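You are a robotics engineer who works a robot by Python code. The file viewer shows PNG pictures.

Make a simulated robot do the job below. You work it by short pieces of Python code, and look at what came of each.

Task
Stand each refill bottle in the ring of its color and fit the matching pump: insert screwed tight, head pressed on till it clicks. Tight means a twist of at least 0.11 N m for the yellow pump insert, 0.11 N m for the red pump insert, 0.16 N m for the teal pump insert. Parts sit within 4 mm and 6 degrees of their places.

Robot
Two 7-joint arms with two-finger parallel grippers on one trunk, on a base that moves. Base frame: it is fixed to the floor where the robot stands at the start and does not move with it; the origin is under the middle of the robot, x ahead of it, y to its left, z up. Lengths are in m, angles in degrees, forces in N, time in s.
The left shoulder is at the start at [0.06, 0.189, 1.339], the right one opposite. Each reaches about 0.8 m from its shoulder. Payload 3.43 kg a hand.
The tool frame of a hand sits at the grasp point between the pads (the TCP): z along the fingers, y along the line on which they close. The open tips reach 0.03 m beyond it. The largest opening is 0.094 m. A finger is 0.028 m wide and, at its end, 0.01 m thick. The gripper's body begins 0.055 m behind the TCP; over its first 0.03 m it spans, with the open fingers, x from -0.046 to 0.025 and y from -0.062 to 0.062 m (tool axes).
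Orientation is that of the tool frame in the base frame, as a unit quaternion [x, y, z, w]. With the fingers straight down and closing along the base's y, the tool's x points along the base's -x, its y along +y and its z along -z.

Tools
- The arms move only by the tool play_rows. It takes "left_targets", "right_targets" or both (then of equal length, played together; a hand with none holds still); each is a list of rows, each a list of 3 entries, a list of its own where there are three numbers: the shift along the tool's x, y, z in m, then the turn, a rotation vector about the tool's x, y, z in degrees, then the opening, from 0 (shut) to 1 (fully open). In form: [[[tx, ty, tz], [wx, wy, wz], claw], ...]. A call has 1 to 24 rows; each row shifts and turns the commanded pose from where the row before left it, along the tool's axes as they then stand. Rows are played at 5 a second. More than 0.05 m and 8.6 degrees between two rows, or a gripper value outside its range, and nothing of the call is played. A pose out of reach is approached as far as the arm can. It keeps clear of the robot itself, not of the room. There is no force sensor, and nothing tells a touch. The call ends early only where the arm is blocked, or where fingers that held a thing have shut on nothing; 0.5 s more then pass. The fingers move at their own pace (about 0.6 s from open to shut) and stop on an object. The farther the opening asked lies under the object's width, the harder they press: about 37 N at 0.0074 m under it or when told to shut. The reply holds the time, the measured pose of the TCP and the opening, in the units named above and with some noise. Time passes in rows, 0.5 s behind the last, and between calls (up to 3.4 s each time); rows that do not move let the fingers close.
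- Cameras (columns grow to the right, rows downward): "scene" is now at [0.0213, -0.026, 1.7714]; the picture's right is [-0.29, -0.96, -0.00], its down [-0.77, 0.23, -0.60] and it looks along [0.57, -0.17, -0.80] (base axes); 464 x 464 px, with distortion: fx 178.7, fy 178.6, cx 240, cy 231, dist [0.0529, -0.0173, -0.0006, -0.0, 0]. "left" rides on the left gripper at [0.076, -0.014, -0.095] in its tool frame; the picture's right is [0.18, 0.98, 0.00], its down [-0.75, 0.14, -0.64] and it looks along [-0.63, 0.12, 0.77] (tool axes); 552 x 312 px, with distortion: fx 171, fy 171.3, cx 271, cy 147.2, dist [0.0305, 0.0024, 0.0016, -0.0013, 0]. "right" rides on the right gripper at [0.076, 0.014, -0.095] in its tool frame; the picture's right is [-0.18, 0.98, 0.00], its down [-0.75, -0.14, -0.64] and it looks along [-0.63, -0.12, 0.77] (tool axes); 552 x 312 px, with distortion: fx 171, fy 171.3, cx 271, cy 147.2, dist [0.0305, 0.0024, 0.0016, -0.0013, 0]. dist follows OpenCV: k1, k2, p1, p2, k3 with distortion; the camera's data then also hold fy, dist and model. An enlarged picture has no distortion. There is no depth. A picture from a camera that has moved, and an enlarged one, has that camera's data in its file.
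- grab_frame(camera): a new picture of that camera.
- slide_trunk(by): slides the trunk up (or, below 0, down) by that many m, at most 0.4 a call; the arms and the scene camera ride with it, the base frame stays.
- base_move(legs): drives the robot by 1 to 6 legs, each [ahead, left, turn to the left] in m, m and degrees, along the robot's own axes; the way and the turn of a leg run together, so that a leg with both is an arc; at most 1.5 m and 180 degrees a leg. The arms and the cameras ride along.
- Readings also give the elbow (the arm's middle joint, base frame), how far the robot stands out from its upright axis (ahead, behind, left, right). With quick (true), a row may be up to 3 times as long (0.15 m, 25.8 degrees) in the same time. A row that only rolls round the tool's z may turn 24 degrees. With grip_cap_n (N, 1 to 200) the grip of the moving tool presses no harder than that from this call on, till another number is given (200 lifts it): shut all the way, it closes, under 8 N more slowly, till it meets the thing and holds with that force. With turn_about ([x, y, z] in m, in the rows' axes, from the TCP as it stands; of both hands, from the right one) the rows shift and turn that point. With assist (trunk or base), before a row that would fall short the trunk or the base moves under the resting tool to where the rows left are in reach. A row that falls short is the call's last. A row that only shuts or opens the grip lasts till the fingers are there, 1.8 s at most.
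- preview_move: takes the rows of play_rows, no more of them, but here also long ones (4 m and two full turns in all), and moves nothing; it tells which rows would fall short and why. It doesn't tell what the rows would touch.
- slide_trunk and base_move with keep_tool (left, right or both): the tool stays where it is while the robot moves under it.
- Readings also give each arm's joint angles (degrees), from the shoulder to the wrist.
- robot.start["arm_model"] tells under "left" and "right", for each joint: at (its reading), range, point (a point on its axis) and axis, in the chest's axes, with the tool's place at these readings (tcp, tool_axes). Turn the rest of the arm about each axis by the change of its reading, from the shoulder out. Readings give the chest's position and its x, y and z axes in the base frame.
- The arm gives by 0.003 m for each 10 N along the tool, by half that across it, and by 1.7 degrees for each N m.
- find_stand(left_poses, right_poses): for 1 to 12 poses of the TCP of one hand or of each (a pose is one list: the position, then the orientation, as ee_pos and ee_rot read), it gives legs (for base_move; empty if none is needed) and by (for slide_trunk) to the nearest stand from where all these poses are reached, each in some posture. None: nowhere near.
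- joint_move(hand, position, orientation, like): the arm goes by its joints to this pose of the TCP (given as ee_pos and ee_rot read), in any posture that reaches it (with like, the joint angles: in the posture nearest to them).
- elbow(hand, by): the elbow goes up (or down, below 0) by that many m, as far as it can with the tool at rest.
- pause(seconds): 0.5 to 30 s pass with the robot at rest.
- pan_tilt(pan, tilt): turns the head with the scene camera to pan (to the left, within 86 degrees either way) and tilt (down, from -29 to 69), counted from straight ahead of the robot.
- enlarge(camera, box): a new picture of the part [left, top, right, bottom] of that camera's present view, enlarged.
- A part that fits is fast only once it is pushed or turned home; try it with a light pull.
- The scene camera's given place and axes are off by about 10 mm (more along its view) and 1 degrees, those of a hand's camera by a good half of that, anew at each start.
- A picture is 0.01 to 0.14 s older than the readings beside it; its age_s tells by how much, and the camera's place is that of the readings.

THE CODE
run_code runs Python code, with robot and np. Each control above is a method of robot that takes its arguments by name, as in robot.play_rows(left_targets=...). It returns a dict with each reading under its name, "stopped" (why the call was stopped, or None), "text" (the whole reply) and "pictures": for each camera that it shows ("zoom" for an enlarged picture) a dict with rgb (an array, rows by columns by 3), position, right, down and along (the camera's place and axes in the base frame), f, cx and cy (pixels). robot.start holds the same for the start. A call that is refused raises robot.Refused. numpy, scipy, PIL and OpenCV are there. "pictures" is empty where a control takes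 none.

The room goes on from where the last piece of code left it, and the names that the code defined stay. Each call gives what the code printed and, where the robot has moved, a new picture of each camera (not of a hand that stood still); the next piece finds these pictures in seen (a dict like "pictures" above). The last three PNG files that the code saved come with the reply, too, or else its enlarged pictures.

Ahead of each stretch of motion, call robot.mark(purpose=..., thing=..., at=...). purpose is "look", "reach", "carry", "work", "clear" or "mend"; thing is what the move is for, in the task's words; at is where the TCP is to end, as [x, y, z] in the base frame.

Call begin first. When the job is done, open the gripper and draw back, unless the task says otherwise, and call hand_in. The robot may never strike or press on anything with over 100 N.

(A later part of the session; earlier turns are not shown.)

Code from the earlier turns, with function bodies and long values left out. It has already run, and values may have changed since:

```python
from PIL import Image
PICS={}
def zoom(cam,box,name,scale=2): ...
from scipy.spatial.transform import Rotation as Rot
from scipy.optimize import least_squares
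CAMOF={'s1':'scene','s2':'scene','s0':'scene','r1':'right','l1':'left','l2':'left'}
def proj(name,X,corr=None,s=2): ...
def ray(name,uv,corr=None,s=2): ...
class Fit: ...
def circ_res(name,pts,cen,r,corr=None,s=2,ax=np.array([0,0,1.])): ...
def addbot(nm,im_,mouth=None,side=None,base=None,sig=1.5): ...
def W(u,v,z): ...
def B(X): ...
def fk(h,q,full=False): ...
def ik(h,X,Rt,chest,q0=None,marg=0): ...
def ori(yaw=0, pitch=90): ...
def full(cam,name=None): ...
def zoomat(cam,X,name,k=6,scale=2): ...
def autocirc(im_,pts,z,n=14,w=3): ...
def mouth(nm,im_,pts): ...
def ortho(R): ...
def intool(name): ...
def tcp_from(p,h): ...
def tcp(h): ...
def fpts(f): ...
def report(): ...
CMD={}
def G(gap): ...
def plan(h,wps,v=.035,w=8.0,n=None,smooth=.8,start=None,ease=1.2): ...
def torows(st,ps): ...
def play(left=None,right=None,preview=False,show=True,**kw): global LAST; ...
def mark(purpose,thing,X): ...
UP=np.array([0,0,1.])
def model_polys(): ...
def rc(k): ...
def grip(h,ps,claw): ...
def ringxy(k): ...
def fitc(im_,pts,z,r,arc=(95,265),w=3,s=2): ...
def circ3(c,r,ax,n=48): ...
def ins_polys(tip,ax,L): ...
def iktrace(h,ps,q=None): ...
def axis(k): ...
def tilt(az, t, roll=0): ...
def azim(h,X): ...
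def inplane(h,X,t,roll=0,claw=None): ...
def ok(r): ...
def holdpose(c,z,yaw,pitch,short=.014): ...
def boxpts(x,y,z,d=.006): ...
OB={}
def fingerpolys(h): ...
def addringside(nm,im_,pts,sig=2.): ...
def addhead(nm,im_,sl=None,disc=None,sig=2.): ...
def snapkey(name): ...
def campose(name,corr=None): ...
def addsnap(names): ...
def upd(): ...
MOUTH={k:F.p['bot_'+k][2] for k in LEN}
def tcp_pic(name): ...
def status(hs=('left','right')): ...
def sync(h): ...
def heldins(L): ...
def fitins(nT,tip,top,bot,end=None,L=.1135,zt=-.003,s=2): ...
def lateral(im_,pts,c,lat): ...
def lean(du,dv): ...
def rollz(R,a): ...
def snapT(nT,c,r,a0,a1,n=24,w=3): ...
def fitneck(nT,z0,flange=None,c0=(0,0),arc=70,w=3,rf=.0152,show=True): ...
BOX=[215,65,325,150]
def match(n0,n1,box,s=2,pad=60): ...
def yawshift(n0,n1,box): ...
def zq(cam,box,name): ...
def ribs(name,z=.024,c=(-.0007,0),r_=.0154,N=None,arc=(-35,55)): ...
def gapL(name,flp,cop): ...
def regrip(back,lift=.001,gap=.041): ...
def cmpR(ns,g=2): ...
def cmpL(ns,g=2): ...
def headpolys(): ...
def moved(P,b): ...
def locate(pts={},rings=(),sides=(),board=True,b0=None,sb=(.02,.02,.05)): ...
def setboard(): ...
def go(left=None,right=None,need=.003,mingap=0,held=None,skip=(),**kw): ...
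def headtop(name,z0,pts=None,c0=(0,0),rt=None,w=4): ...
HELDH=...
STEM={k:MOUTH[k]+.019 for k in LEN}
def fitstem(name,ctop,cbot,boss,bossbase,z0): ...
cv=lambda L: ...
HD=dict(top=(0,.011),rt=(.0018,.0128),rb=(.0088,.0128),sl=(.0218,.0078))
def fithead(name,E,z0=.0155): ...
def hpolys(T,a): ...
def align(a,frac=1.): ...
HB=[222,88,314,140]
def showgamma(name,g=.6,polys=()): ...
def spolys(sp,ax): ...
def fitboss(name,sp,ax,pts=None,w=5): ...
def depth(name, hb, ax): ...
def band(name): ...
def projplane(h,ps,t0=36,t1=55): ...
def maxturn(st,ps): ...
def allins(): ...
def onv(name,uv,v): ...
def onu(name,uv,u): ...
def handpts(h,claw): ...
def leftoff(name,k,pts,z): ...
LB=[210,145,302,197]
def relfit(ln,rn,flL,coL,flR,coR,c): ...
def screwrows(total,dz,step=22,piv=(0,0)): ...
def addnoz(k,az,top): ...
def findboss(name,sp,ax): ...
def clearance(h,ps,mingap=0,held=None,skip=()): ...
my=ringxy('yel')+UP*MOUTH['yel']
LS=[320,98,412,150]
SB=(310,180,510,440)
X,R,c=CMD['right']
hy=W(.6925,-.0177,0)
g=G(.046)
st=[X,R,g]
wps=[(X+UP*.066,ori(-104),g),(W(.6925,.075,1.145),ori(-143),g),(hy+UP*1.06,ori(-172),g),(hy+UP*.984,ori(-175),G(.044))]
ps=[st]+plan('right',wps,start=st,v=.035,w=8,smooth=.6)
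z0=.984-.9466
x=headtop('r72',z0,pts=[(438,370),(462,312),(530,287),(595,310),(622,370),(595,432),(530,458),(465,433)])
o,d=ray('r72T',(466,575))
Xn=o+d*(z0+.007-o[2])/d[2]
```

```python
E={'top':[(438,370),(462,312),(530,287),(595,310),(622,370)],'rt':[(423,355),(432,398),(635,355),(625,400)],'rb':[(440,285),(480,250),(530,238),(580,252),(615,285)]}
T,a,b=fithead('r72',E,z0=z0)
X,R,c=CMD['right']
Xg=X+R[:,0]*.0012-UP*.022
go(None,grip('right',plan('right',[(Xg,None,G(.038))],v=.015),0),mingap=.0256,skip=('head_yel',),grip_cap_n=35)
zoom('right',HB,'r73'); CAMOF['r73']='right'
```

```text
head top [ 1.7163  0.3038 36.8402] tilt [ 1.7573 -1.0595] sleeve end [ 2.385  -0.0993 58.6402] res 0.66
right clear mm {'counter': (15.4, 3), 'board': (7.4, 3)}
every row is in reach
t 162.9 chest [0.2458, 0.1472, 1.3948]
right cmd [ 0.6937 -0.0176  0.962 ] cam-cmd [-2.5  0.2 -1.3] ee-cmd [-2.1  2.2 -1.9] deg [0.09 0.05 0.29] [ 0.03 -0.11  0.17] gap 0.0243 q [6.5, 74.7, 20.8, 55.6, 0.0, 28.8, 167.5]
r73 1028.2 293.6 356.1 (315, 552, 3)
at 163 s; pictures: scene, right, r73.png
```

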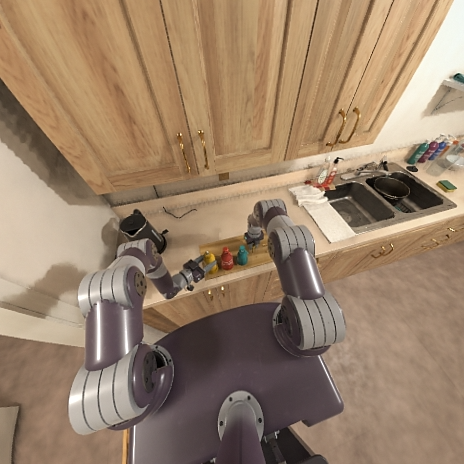

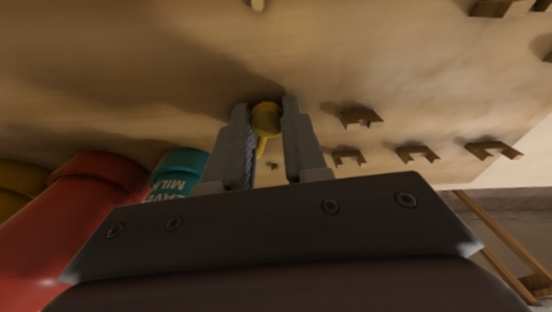

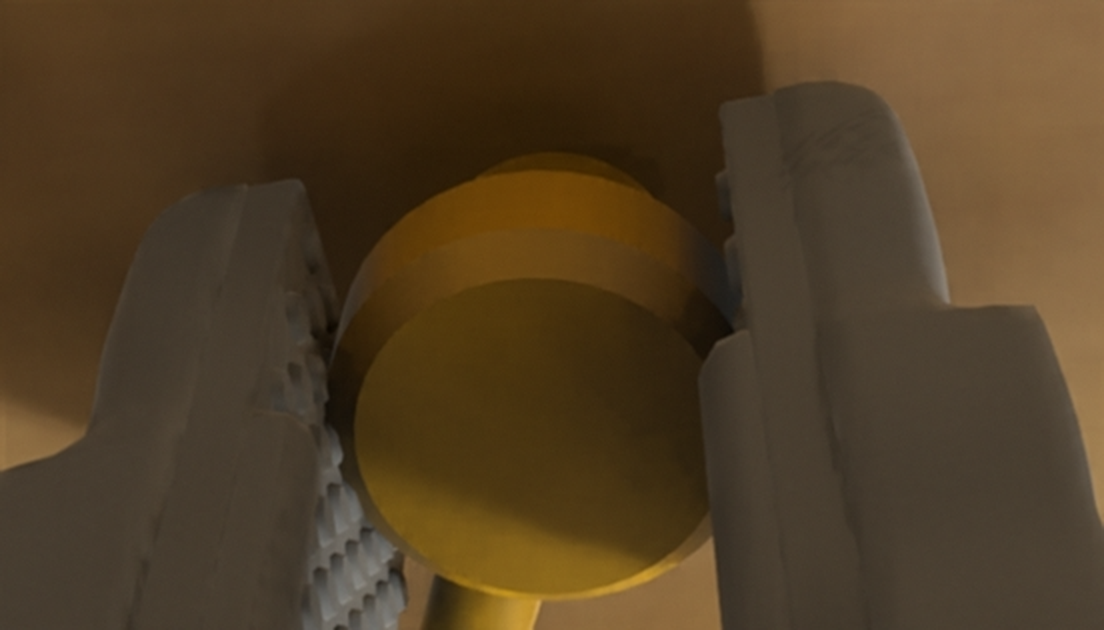

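```python
E={'top':[(356,430),(372,365),(420,311),(480,284),(530,278),(590,287),(650,315),(695,358),(380,512),(440,572),(535,595),(630,577),(690,531)],
   'rt':[(365,305),(420,261),(480,236),(540,229),(600,236),(660,262),(710,305)],
   'rb':[(360,270),(400,222),(470,182),(545,170),(620,182),(680,217)],
   'sl':[(490,168),(520,156),(555,152),(600,161),(635,181)]}
Ty,ay,by=fithead('r73',E,z0=.0145)
showgamma('r73',.7,hpolys(Ty,ay))
for n in ('Th','Tr','ah','ar','bh','br','sp','spr','ax'):
    if n in globals(): print(n,globals()[n])
HY=HELDH@Rot.from_euler('z',26,degrees=True).as_matrix().T
X,R,c=CMD['right']; Rf=ori(-139)
Xs=np.array([*my[:2],STEM['yel']]); Xh=Xs-Rf@by+UP*.018+W(.002,-.0005,0); print(B(Xh))
ps=plan('right',[(X+UP*.07,ori(-173),None),(W(.690,.07,1.15),ori(-160),None),(Xh+UP*.018+W(.008,-.03,0),ori(-141),None),(Xh,Rf,None)],v=.035,smooth=.6)
for p in ps: print(np.round(B(p[0]),4))
print(len(ps),maxturn(CMD['right'],ps)); clearance('right',ps,.0256,HY,('head_yel',)); play(None,ps,preview=True)
```

```text
head top [ 0.9074 -0.2323 13.3278] tilt [0.5869 2.1684] sleeve end [ 1.1307  0.5927 35.1278] res 2.38
sp [-0.0002 -0.0002  0.0397]
ax [0. 0. 1.]
[0.6303 0.2348 1.1496]
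[ 0.6937 -0.0176  0.973 ]
[ 0.6937 -0.0171  1.0038]
[ 0.6934 -0.0102  1.0366]
[0.6926 0.0076 1.0657]
[0.6918 0.0283 1.0938]
[0.6907 0.0493 1.1216]
[0.6872 0.0728 1.1443]
[0.6774 0.1026 1.154 ]
[0.6651 0.1349 1.1585]
[0.6527 0.1673 1.1626]
[0.641  0.1992 1.1632]
[0.6328 0.2258 1.1542]
[0.6303 0.2348 1.1496]
13 4.55551
right clear mm {'top_teal': (18.0, 6), 'stem_yel': (13.6, 13), 'counter': (11.5, 1), 'board': (3.5, 1)}
every row is in reach
at 163 s; pictures: scene, r73.png
```

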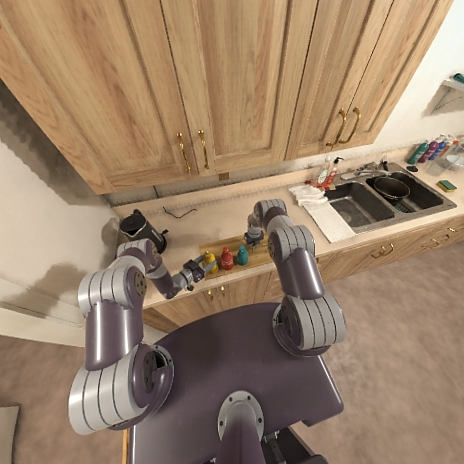

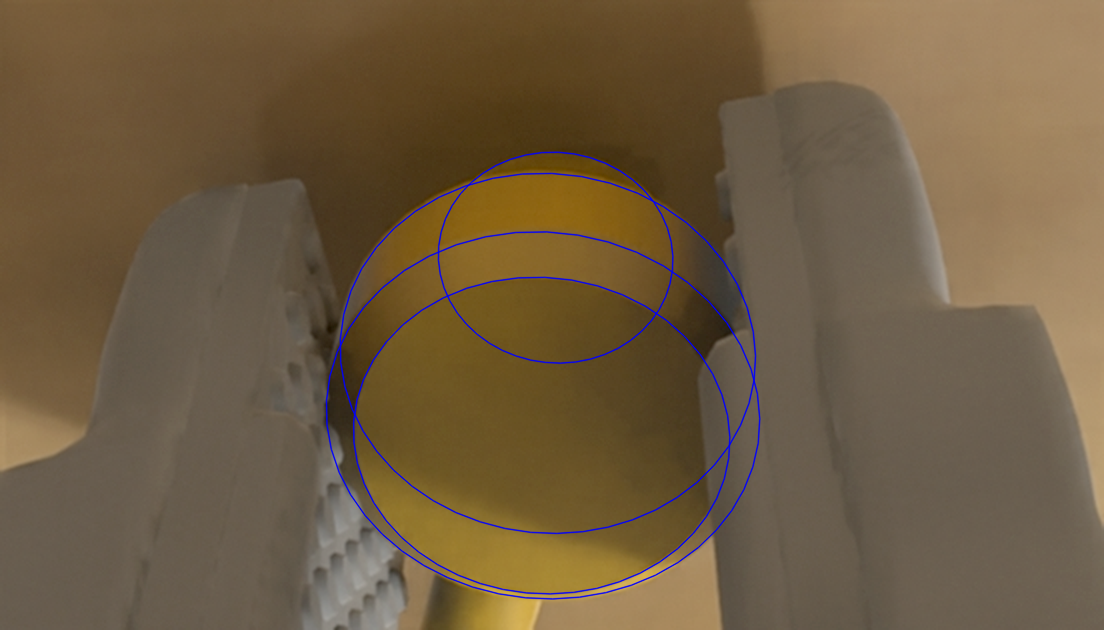

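```python
mark('carry','yellow pump head',Xh-UP*.023)
go(None,ps,mingap=.0256,held=HY,skip=('head_yel',))
del OB['head_yel']
zoom('right',HB,'r74'); CAMOF['r74']='right'
zoom('right',BOX,'r75'); CAMOF['r75']='right'
```

```text
right clear mm {'top_teal': (18.0, 6), 'stem_yel': (13.6, 13), 'counter': (11.5, 1), 'board': (3.5, 1)}
every row is in reach
t 166.0 chest [0.2462, 0.1481, 1.3943]
right cmd [0.6303 0.2348 1.1496] cam-cmd [-3.4  0.1 -2.1] ee-cmd [-3.5  0.3 -2.9] deg [-0.01 -0.01  0.04] [ 0.16 -0.04 -0.05] gap 0.0243 q [-26.3, 39.8, 24.5, 80.4, 0.0, 35.1, 164.7]
r74 1028.2 293.6 356.1 (315, 552, 3)
r75 637.0 279.4 304.1 (315, 552, 3)
at 166 s; pictures: scene, right, r74.png, r75.png
```

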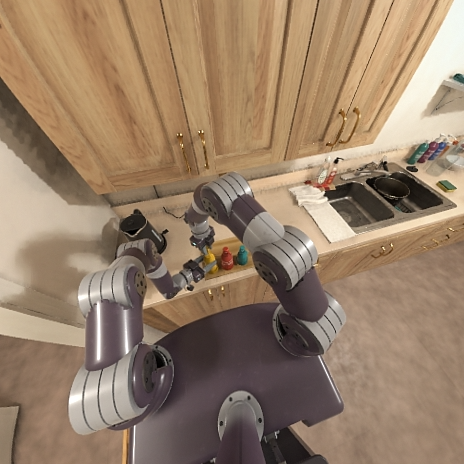

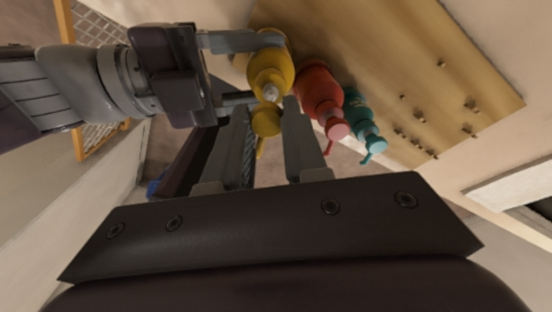

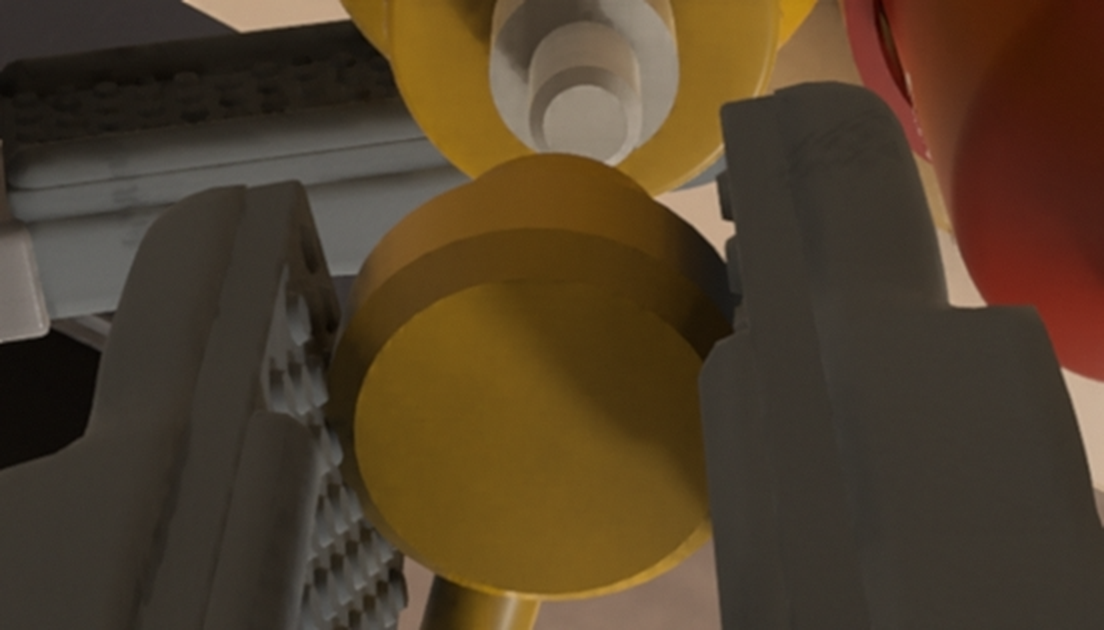

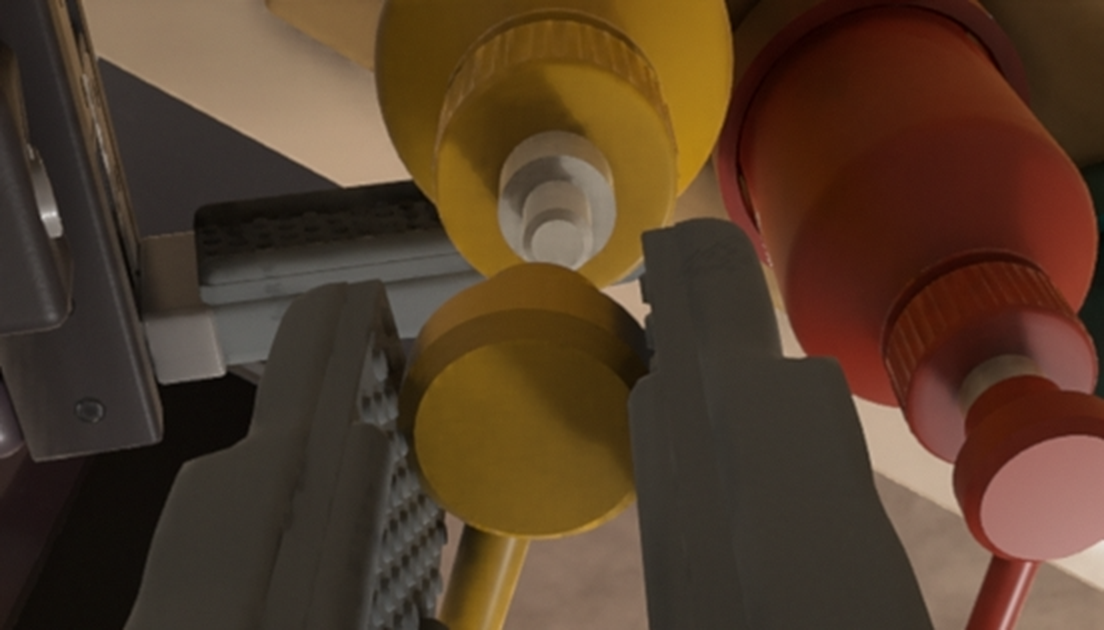

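```python
intool('r74'); intool('r75')
print('expected stem z in tool',(PICS['r74']['position'][2]-.095-STEM['yel'])*1000, 'red', (PICS['r52']['position'][2]-.095-STEM['red'])*1000)
ax=np.array([0,0,1.])
def fs(x,zp=None):
    r=[proj('r74T',x)-[585,122],circ_res('r74T',[(490,70),(499,108),(528,143),(650,135),(672,105),(680,65)],x+ax*.009,.00712),
       circ_res('r75T',[(510,155),(530,136),(557,130),(585,138),(604,157)],x+ax*.018,.00712),
       circ_res('r75T',[(452,90),(480,47),(520,24),(560,19),(605,33),(645,73)],x+ax*.032,.0154),
       circ_res('r74T',[(393,60),(410,112),(445,157),(690,181),(760,95),(781,20)],x+ax*.0187,.0154)*.5]
    if zp: r.append([(x[2]-zp)/.0002])
    return np.concatenate(r)
for zp in (None,.0495,.051):
    s=least_squares(fs,[0,0,.051],x_scale=.01,args=(zp,)); print(s.x*1000,np.round(s.fun,1))
spy=s.x
E2=dict(E); E2['sl']=[(490,169),(520,157),(555,152),(600,162),(635,183)]
Ty,ay,by=fithead('r74',E2,z0=.0145)
showgamma('r75',.8,hpolys(Ty,ay)+spolys(spy,ax))
print([ (n,band(n)) for n in ('r54','r55','r56','r57','r58','r59')])
Er={'top':[(360,400),(380,325),(440,268),(540,248),(640,280),(700,340),(400,508),(470,552),(545,563),(630,546),(695,500)],'rt':[(385,260),(460,210),(545,198),(630,215),(700,262)],'sl':[(490,143),(520,131),(552,128),(595,138),(625,158)]}
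Tr_,ar_,br_=fithead('r52',Er); showgamma('r52',.8,hpolys(Tr_,ar_))
for n in ('r54','r55','r56','r57'):
    findboss(n,np.array([0,0,PICS[n]['position'][2]-.095-STEM['red']]),ax)
```

```text
expected stem z in tool 51.03124199576814 red 60.39586727068813
[ 3.0992  3.1243 51.0168] [ 0.   2.7 -1.  -1.8 -1.6 -1.1  0.   1.2 -2.2 -2.3 -3.1 -3.  -2.3 -0.8  2.7  3.5  3.1  0.2 -4.8 -0.1  2.2  2.9  3.5  0.2  1. ]
[ 3.4923  3.1922 49.9864] [ 0.   3.5 -1.6 -2.6 -2.6 -2.  -0.8  0.6 -2.6 -2.6 -3.4 -3.3 -2.7 -1.6  1.8  2.6  2.1 -0.8 -5.7 -0.7  1.6  2.3  2.9 -0.4  0.4  2.4]
[ 3.1036  3.1251 51.0053] [ 0.   2.7 -1.  -1.8 -1.6 -1.1  0.   1.2 -2.2 -2.3 -3.1 -3.  -2.3 -0.9  2.7  3.5  3.   0.1 -4.8 -0.1  2.2  2.9  3.5  0.2  1.   0. ]
head top [ 0.8734 -0.2396 13.3895] tilt [0.456  2.0241] sleeve end [ 1.0469  0.5305 35.1895] res 2.4
[('r54', array([ 53.7, 127.7,  74. ])), ('r55', array([ 45. , 128. ,  83.1])), ('r56', array([ 68.1, 127.9,  59.8])), ('r57', array([ 91.8, 128.5,  36.7])), ('r58', array([ 92.2, 128.7,  36.5])), ('r59', array([ 90.1, 128.5,  38.4]))]
head top [ 1.5914 -0.0496 15.5099] tilt [0.3852 0.662 ] sleeve end [ 1.738   0.2022 37.3099] res 3.05
stem in tool [-1.9   2.14 41.3 ] res 0.29 24
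stem in tool [ 0.22 -0.12 38.6 ] res 0.26 24
stem in tool [-0.14 -0.23 35.4 ] res 0.32 24
stem in tool [-0.12 -0.24 31.2 ] res 0.27 24
at 166 s; pictures: r75.png, r52.png
```

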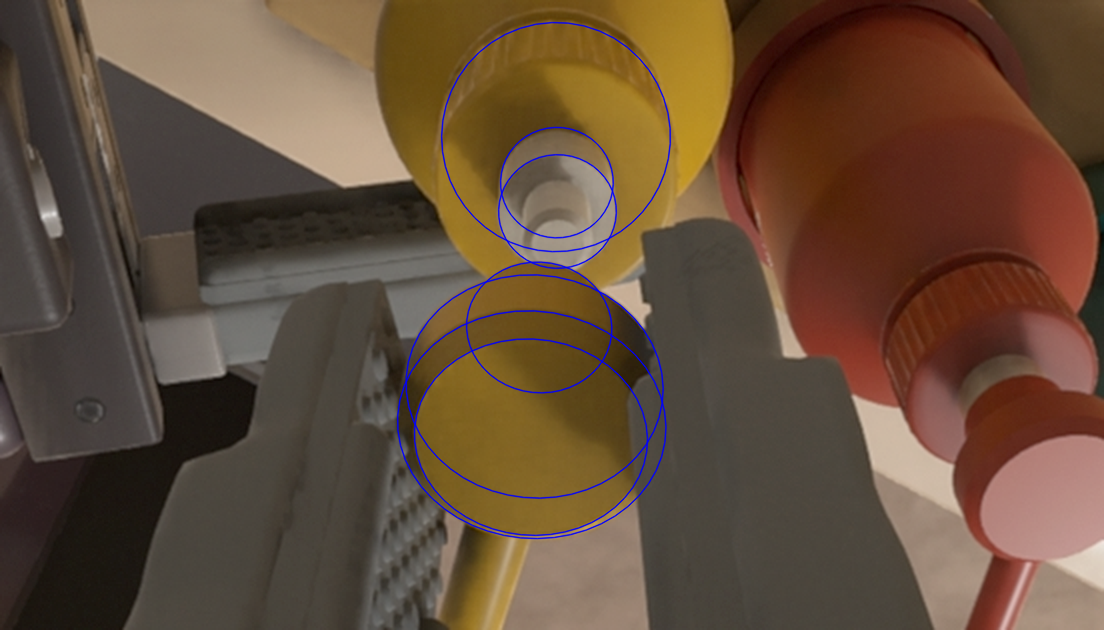

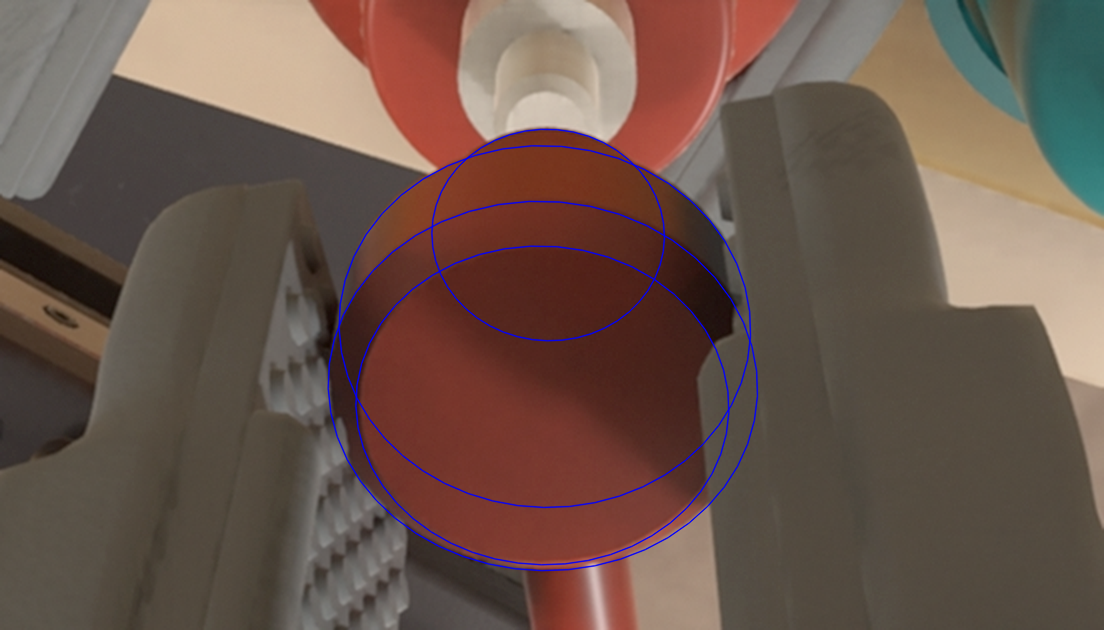

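```python
X,R,c=CMD['right']
X1=X+W(.0034,-.0007,-.012)
go(None,plan('right',[(X1,None,None)],v=.008),mingap=.0256,skip=('stem_yel','neck_yel'))
zoom('right',HB,'r76'); CAMOF['r76']='right'
sp=findboss('r76',np.array([0,0,PICS['r76']['position'][2]-.095-STEM['yel']]),ax); print(band('r76'))
showgamma('r76',.8,hpolys(Ty,ay)[-1:]+spolys(sp,ax))
```

```text
right clear mm {}
every row is in reach
t 167.5 chest [0.2463, 0.1484, 1.3943]
right cmd [0.6337 0.2341 1.1376] cam-cmd [-3.1 -0.2  0.1] ee-cmd [-2.   1.  -1.2] deg [-0.   -0.06 -0.01] [ 0.16 -0.04 -0.05] gap 0.0243 q [-26.0, 41.6, 24.6, 79.1, 0.0, 34.4, 164.4]
r76 1028.2 293.6 356.1 (315, 552, 3)
stem in tool [ 0.04 -0.17 41.33] res 0.36 24
[ 32.2 153.3 121.1]
at 168 s; pictures: scene, right, r76.png
```

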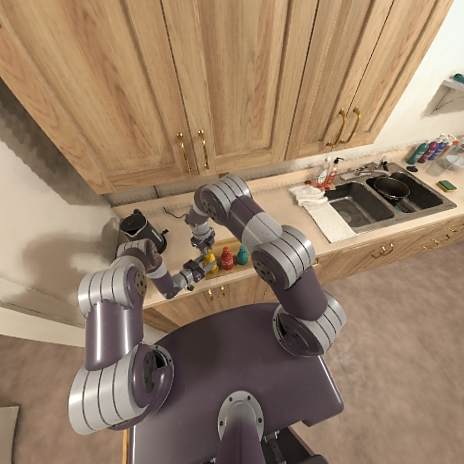

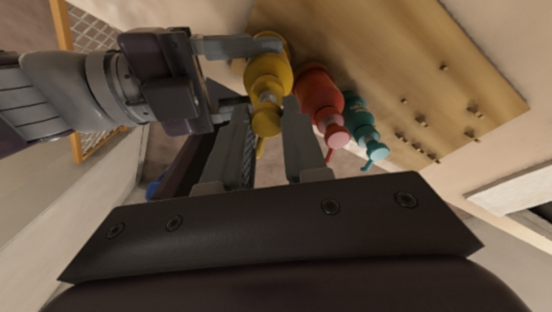

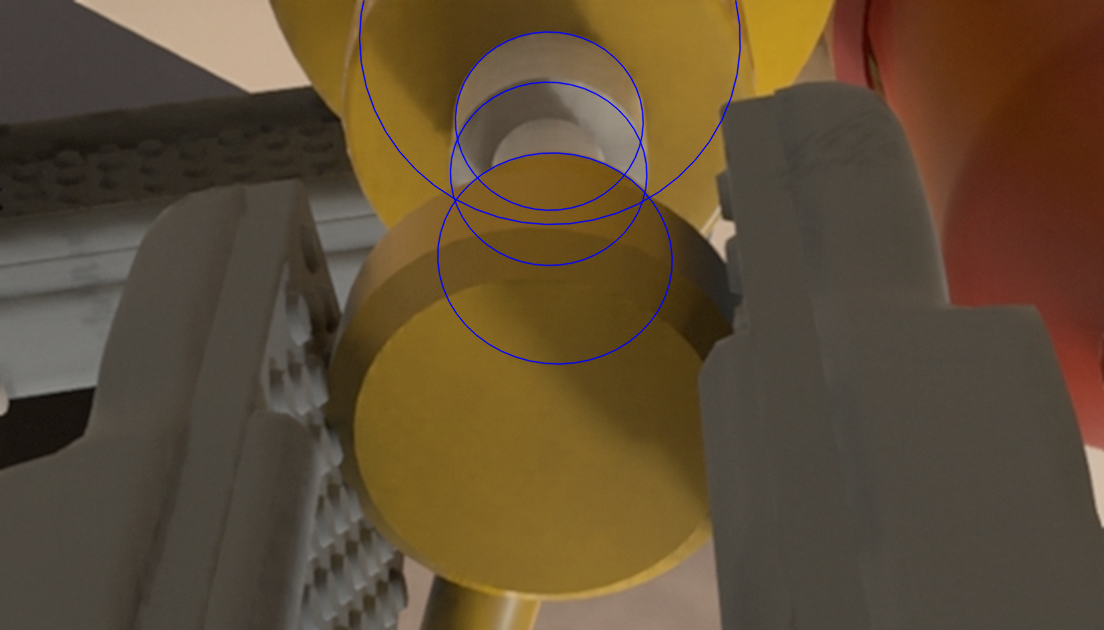

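```python
X,R,c=CMD['right']; dxy=R@np.array([.0005,-.0003,0])
mark('work','yellow pump head',X+dxy-UP*.0122)
go(None,[[X+dxy-UP*.003,R,c],[X+dxy-UP*.0065,R,c],[X+dxy-UP*.0095,R,c]],mingap=.0256,skip=('stem_yel','neck_yel'))
zoom('right',HB,'r77'); CAMOF['r77']='right'
sp=findboss('r77',np.array([0,0,PICS['r77']['position'][2]-.095-STEM['yel']]),ax); print(band('r77'))
zq('left',LS,'ly7'); print(yawshift('ly6','ly7',SB))
```

```text
right clear mm {}
every row is in reach
t 168.4 chest [0.2457, 0.1486, 1.3944]
right cmd [0.6338 0.2347 1.1281] cam-cmd [-3.4  1.4  2.3] ee-cmd [-2.3 -0.   1.2] deg [-0.07 -0.15  0.02] [ 0.16 -0.04 -0.05] gap 0.0243 q [-26.1, 42.8, 24.7, 78.3, -0.1, 34.0, 164.5]
r77 1028.2 293.6 356.1 (315, 552, 3)
stem in tool [-0.84  0.2  34.03] res 0.25 24
[ 82.8 150.6  67.8]
(0.075, 0.002, 0.98)
at 168 s; pictures: scene, right, r77.png
```

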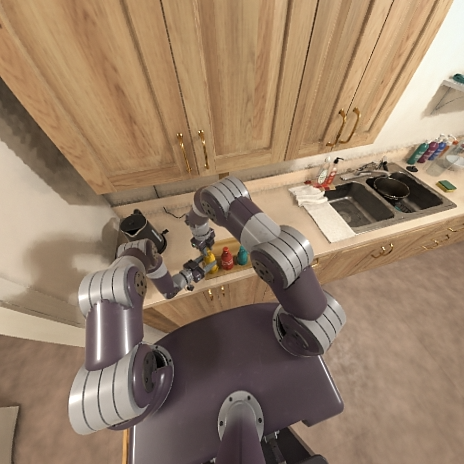

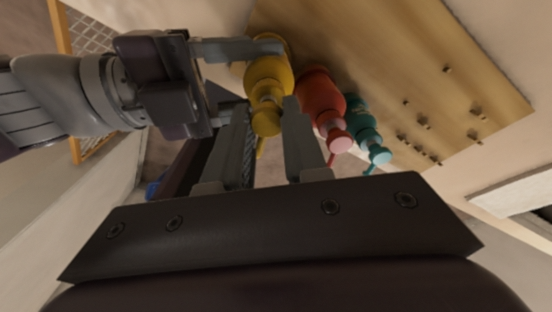

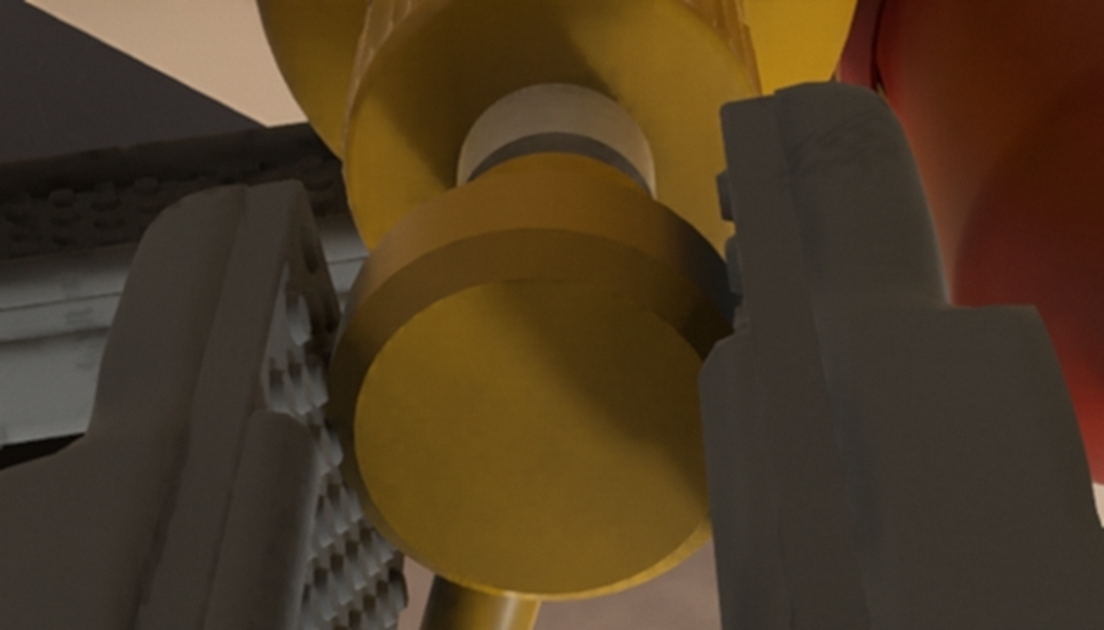

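```python
X,R,c=CMD['right']; X0p=X.copy()
go(None,[[X-UP*d,R,c] for d in(.004,.008,.011,.013)],mingap=.0256,skip=('stem_yel','neck_yel'))
zoom('right',HB,'r78'); CAMOF['r78']='right'
sp=findboss('r78',np.array([0,0,PICS['r78']['position'][2]-.095-STEM['yel']]),ax); print(band('r78'))
zq('left',LS,'ly8'); print(yawshift('ly6','ly8',SB))
```

```text
right clear mm {}
every row is in reach
t 169.5 chest [0.2444, 0.1491, 1.3948]
right cmd [0.6338 0.2347 1.1151] cam-cmd [-1.4  1.4  9. ] ee-cmd [-2.3  2.   8.7] deg [ 0.17 -0.12 -0.06] [ 0.32 -0.07 -0.17] gap 0.0243 q [-26.0, 44.0, 24.7, 77.4, 0.2, 33.8, 164.2]
r78 1028.2 293.6 356.1 (315, 552, 3)
stem in tool [-0.66  0.1  27.93] res 0.21 24
[116.8 153.3  36.5]
(0.228, -0.094, 0.98)
at 169 s; pictures: scene, right, r78.png
```

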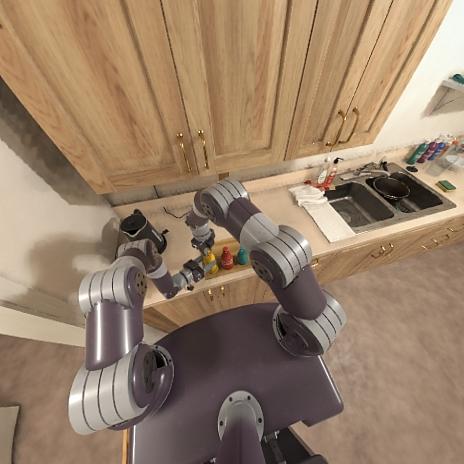

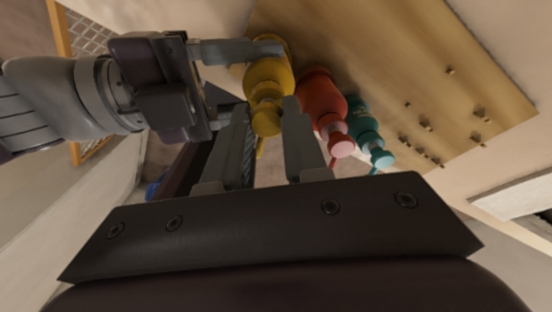

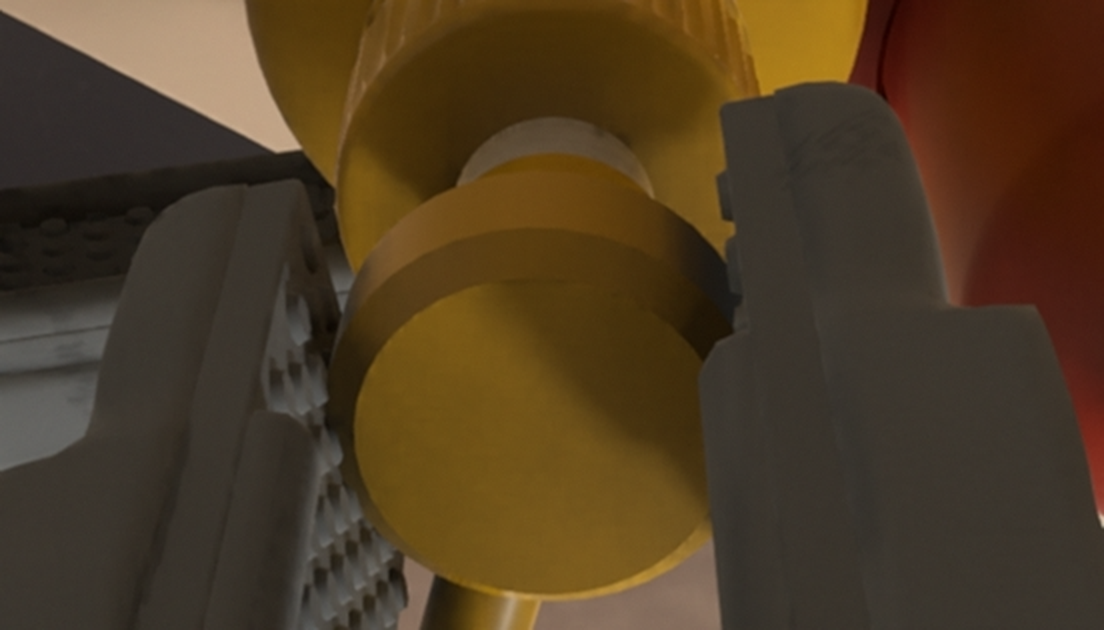

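```python
X,R,c=CMD['right']
go(None,[[np.r_[X[:2],z],R,c] for z in(1.121,1.1265,1.1298)],mingap=.0256,skip=('stem_yel','neck_yel'))
zoom('right',HB,'r79'); CAMOF['r79']='right'
print(band('r79'))
zq('left',LS,'ly9'); print(yawshift('ly6','ly9',SB)); status()
zq('left',LB,'l56'); print(match('l55','l56',(400,400,800,600)))
```

```text
right clear mm {}
every row is in reach
t 170.4 chest [0.2457, 0.1486, 1.3941]
right cmd [0.6338 0.2347 1.1298] cam-cmd [-3.   0.8 -1.9] ee-cmd [-3.2  0.7 -2.4] deg [-0.11  0.09  0.03] [ 0.19  0.12 -0.05] gap 0.0243 q [-26.0, 43.2, 24.8, 78.1, 0.1, 33.9, 164.3]
r79 1028.2 293.6 356.1 (315, 552, 3)
[113.5 153.4  39.9]
(0.004, 0.283, 0.98)
left cmd [0.6232 0.2491 1.0256] cam-cmd [-0.5  2.4  1. ] ee-cmd [ 1.3 -0.1  2.4] deg [-0.15  0.09 -0.09] [-0.1   0.2  -0.02] gap 0.0514 q [0.3, 73.7, 37.0, 76.5, -56.4, -80.0, -6.1]
right cmd [0.6338 0.2347 1.1298] cam-cmd [-3.   0.8 -1.9] ee-cmd [-3.2  0.7 -2.4] deg [-0.11  0.09  0.03] [ 0.19  0.12 -0.05] gap 0.0243 q [-26.0, 43.2, 24.8, 78.1, 0.1, 33.9, 164.3]
(array([-0.0055, -0.07  ]), np.float32(0.99150753))
at 170 s; pictures: scene, r79.png
```

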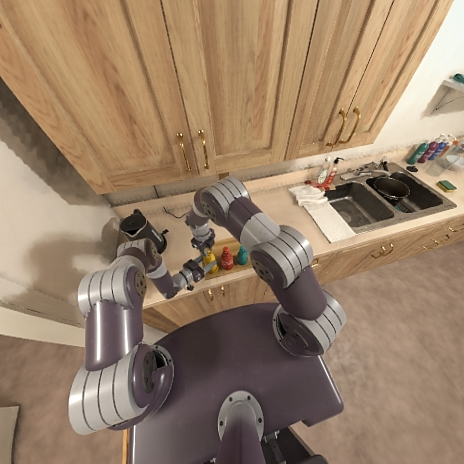

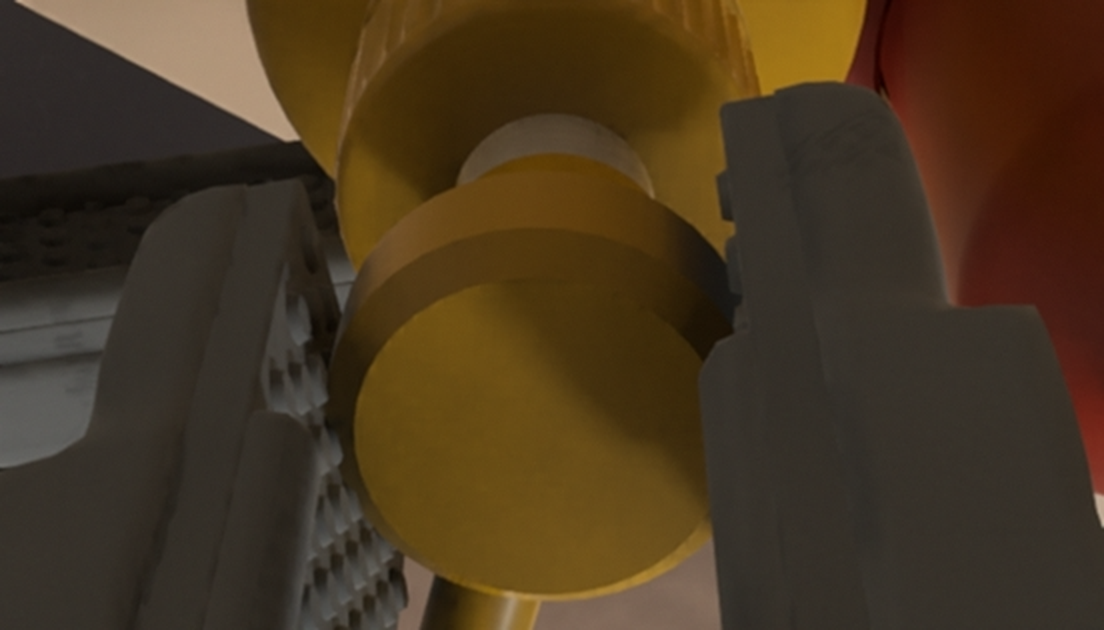

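```python
OB['top_yel']=(ringxy('yel')[:2],.0135,1.113); addnoz('yel',195,1.109)
X,R,c=CMD['right']; XL,RL,cL=CMD['left']
Xr=np.r_[X[:2],1.1255]; g=G(.048); gl=G(.078)
stR=[Xr,R,g]; stL=[XL,RL,gl]
pr=plan('right',[(Xr+UP*.05,None,g),(Xr+W(-.05,-.06,.125),None,g)],start=stR,v=.03,smooth=.6)
pl=plan('left',[(XL-RL[:,2]*.07,None,gl),(XL-RL[:,2]*.15+UP*.02,None,gl)],start=stL,v=.03,smooth=.6)
pr=[[Xr,R,c],stR]+pr; pl=[[XL,RL,cL],stL]+pl
print(len(pr),len(pl),B(pr[-1][0]),B(pl[-1][0]))
clearance('right',pr[1:],.048); clearance('left',pl[1:],.078)
play(pl,pr,preview=True)
```

```text
9 9 [0.5838 0.1747 1.2505] [0.5461 0.3726 1.0819]
right clear mm {'stem_yel': (12.5, 2), 'top_yel': (7.0, 3), 'noz0_yel': (8.9, 2), 'noz1_yel': (10.5, 2), 'noz2_yel': (15.4, 3)}
left clear mm {'body_yel': (10.2, 3)}
every row is in reach
at 170 s; pictures: scene
```

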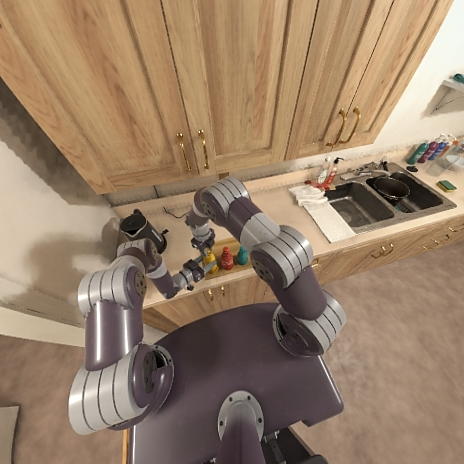

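```python
pr=[[Xr,R,c],stR]+plan('right',[(Xr+UP*.062,None,g),(Xr+W(-.045,-.055,.125),None,g)],start=stR,v=.03,smooth=.6)
mark('clear','yellow pump head and yellow bottle',pr[-1][0])
assert clearance('right',pr[1:],.048)>.005 and ok(play(pl,pr,preview=True))
play(pl,pr)
for k in('yel','red','teal'):
    zoomat('right',ringxy(k)+UP*(MOUTH[k]-.02),'f_'+k,k=3.2)
```

```text
right clear mm {'stem_yel': (12.5, 2), 'top_yel': (7.0, 3), 'noz0_yel': (9.0, 2), 'noz1_yel': (10.5, 2), 'noz2_yel': (15.5, 2)}
every row is in reach
t 173.5 chest [0.2455, 0.1491, 1.3942]
left cmd [0.5461 0.3726 1.0819] cam-cmd [-1.9 -0.9  0.8] ee-cmd [-2.2  0.5  1.7] deg [-0.3  -0.22 -0.  ] [-0.29 -0.17  0.07] gap 0.0785 q [30.5, 60.2, 43.9, 92.0, -84.1, -77.5, -16.6]
right cmd [0.5888 0.1797 1.2505] cam-cmd [-1.8 -1.1 -0.6] ee-cmd [-1.2 -0.4 -0.6] deg [ 0.01  0.28 -0.02] [ 0.1   0.06 -0.05] gap 0.0483 q [-21.1, 18.5, 24.5, 96.4, 0.2, 40.7, 159.3]
f_yel 552.6 355.7 468.2 (315, 552, 3)
f_red 551.5 188.9 468.1 (315, 552, 3)
f_teal 555.8 74.5 422.9 (315, 552, 3)
at 174 s; pictures: scene, right, left, f_yel.png, f_red.png, f_teal.png
```

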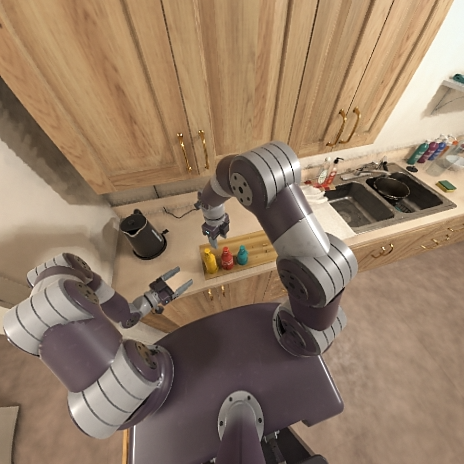

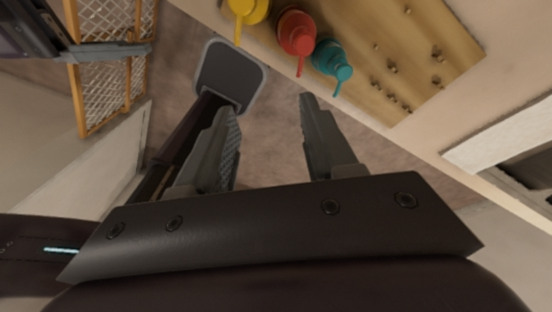

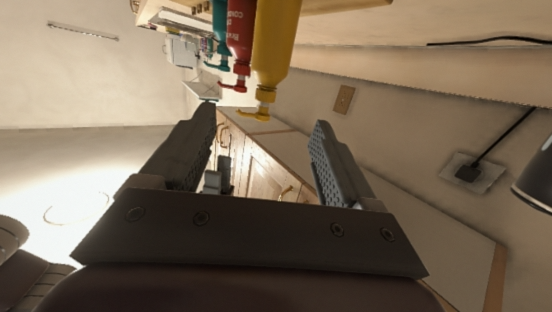

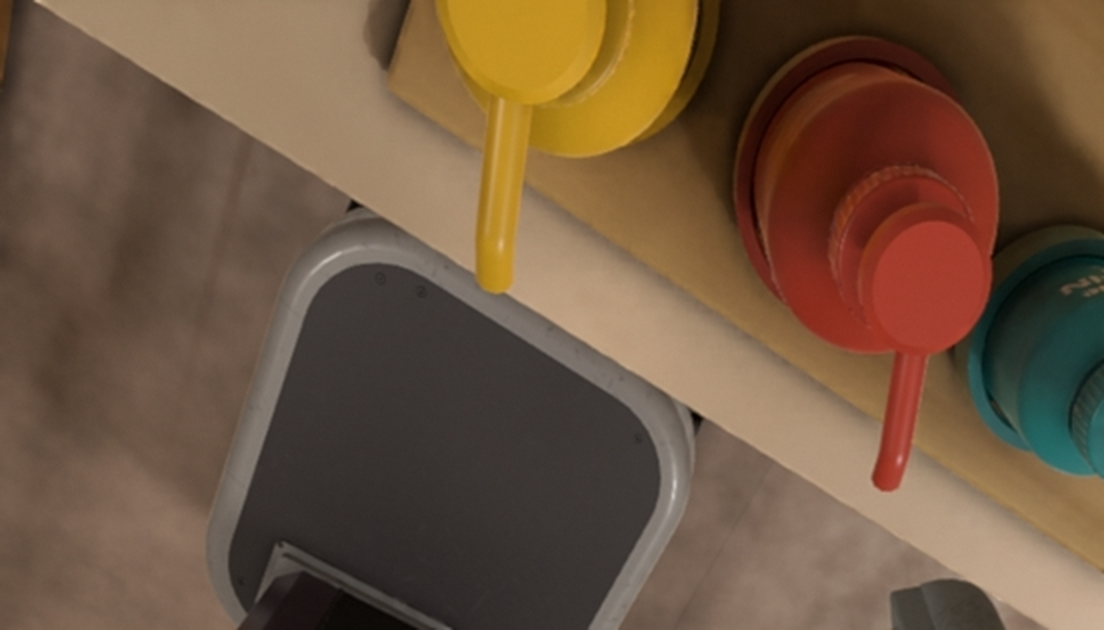

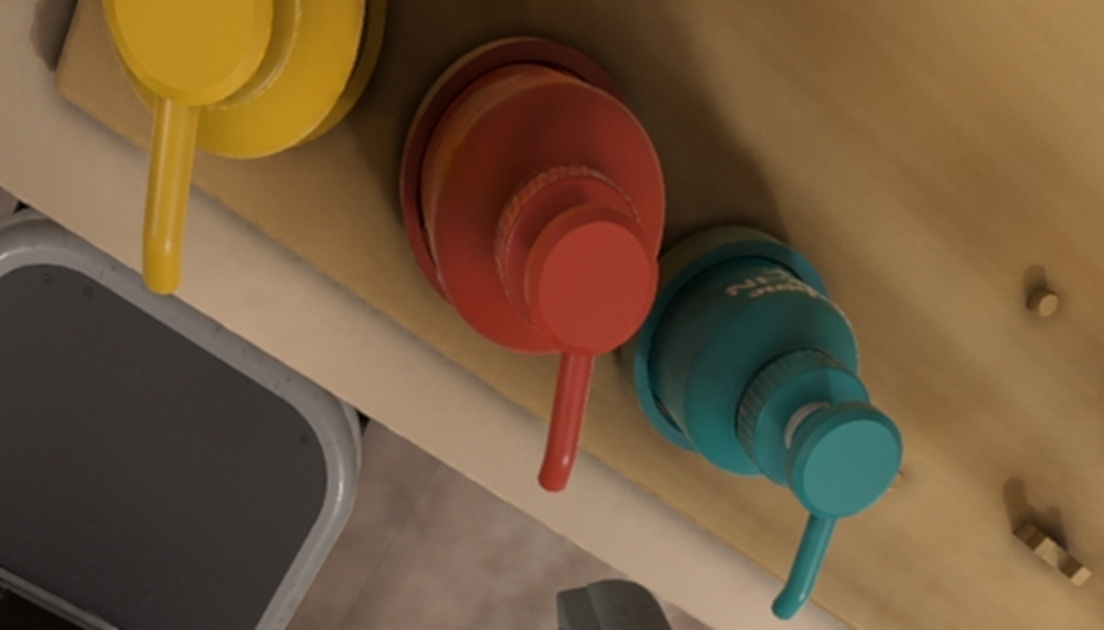

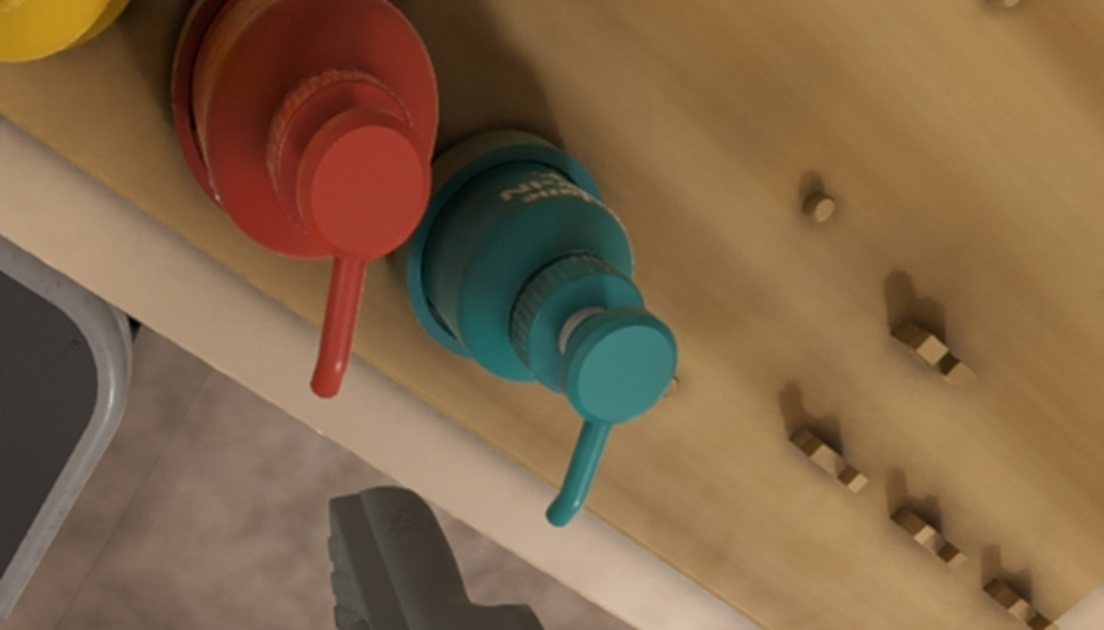

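```python
z=zoom('left',[175,50,310,126],'fl1'); CAMOF['fl1']='left'; Image.open('fl1.png').rotate(180).save('fl1.png')
z=zoom('left',[130,0,360,130],'fl2'); CAMOF['fl2']='left'; Image.open('fl2.png').rotate(180).save('fl2.png')
zoom('scene',[190,205,290,305],'fs1'); CAMOF['fs1']='scene'
for k in('teal','red','yel'):
    print(k,'expected head top px (right view)',proj('f_red',ringxy(k)+UP*(MOUTH[k]+.034)))
```

```text
fl1 705.6 391.3 399.0 (315, 552, 3)
fl2 417.4 336.0 353.7 (315, 552, 3)
fs1 833.2 231.9 121.2 (464, 464, 3)
teal expected head top px (right view) [847.4088 466.7283]
red expected head top px (right view) [588.4468 289.9718]
yel expected head top px (right view) [181.7322   8.7745]
at 174 s; pictures: fl1.png, fl2.png, fs1.png
```

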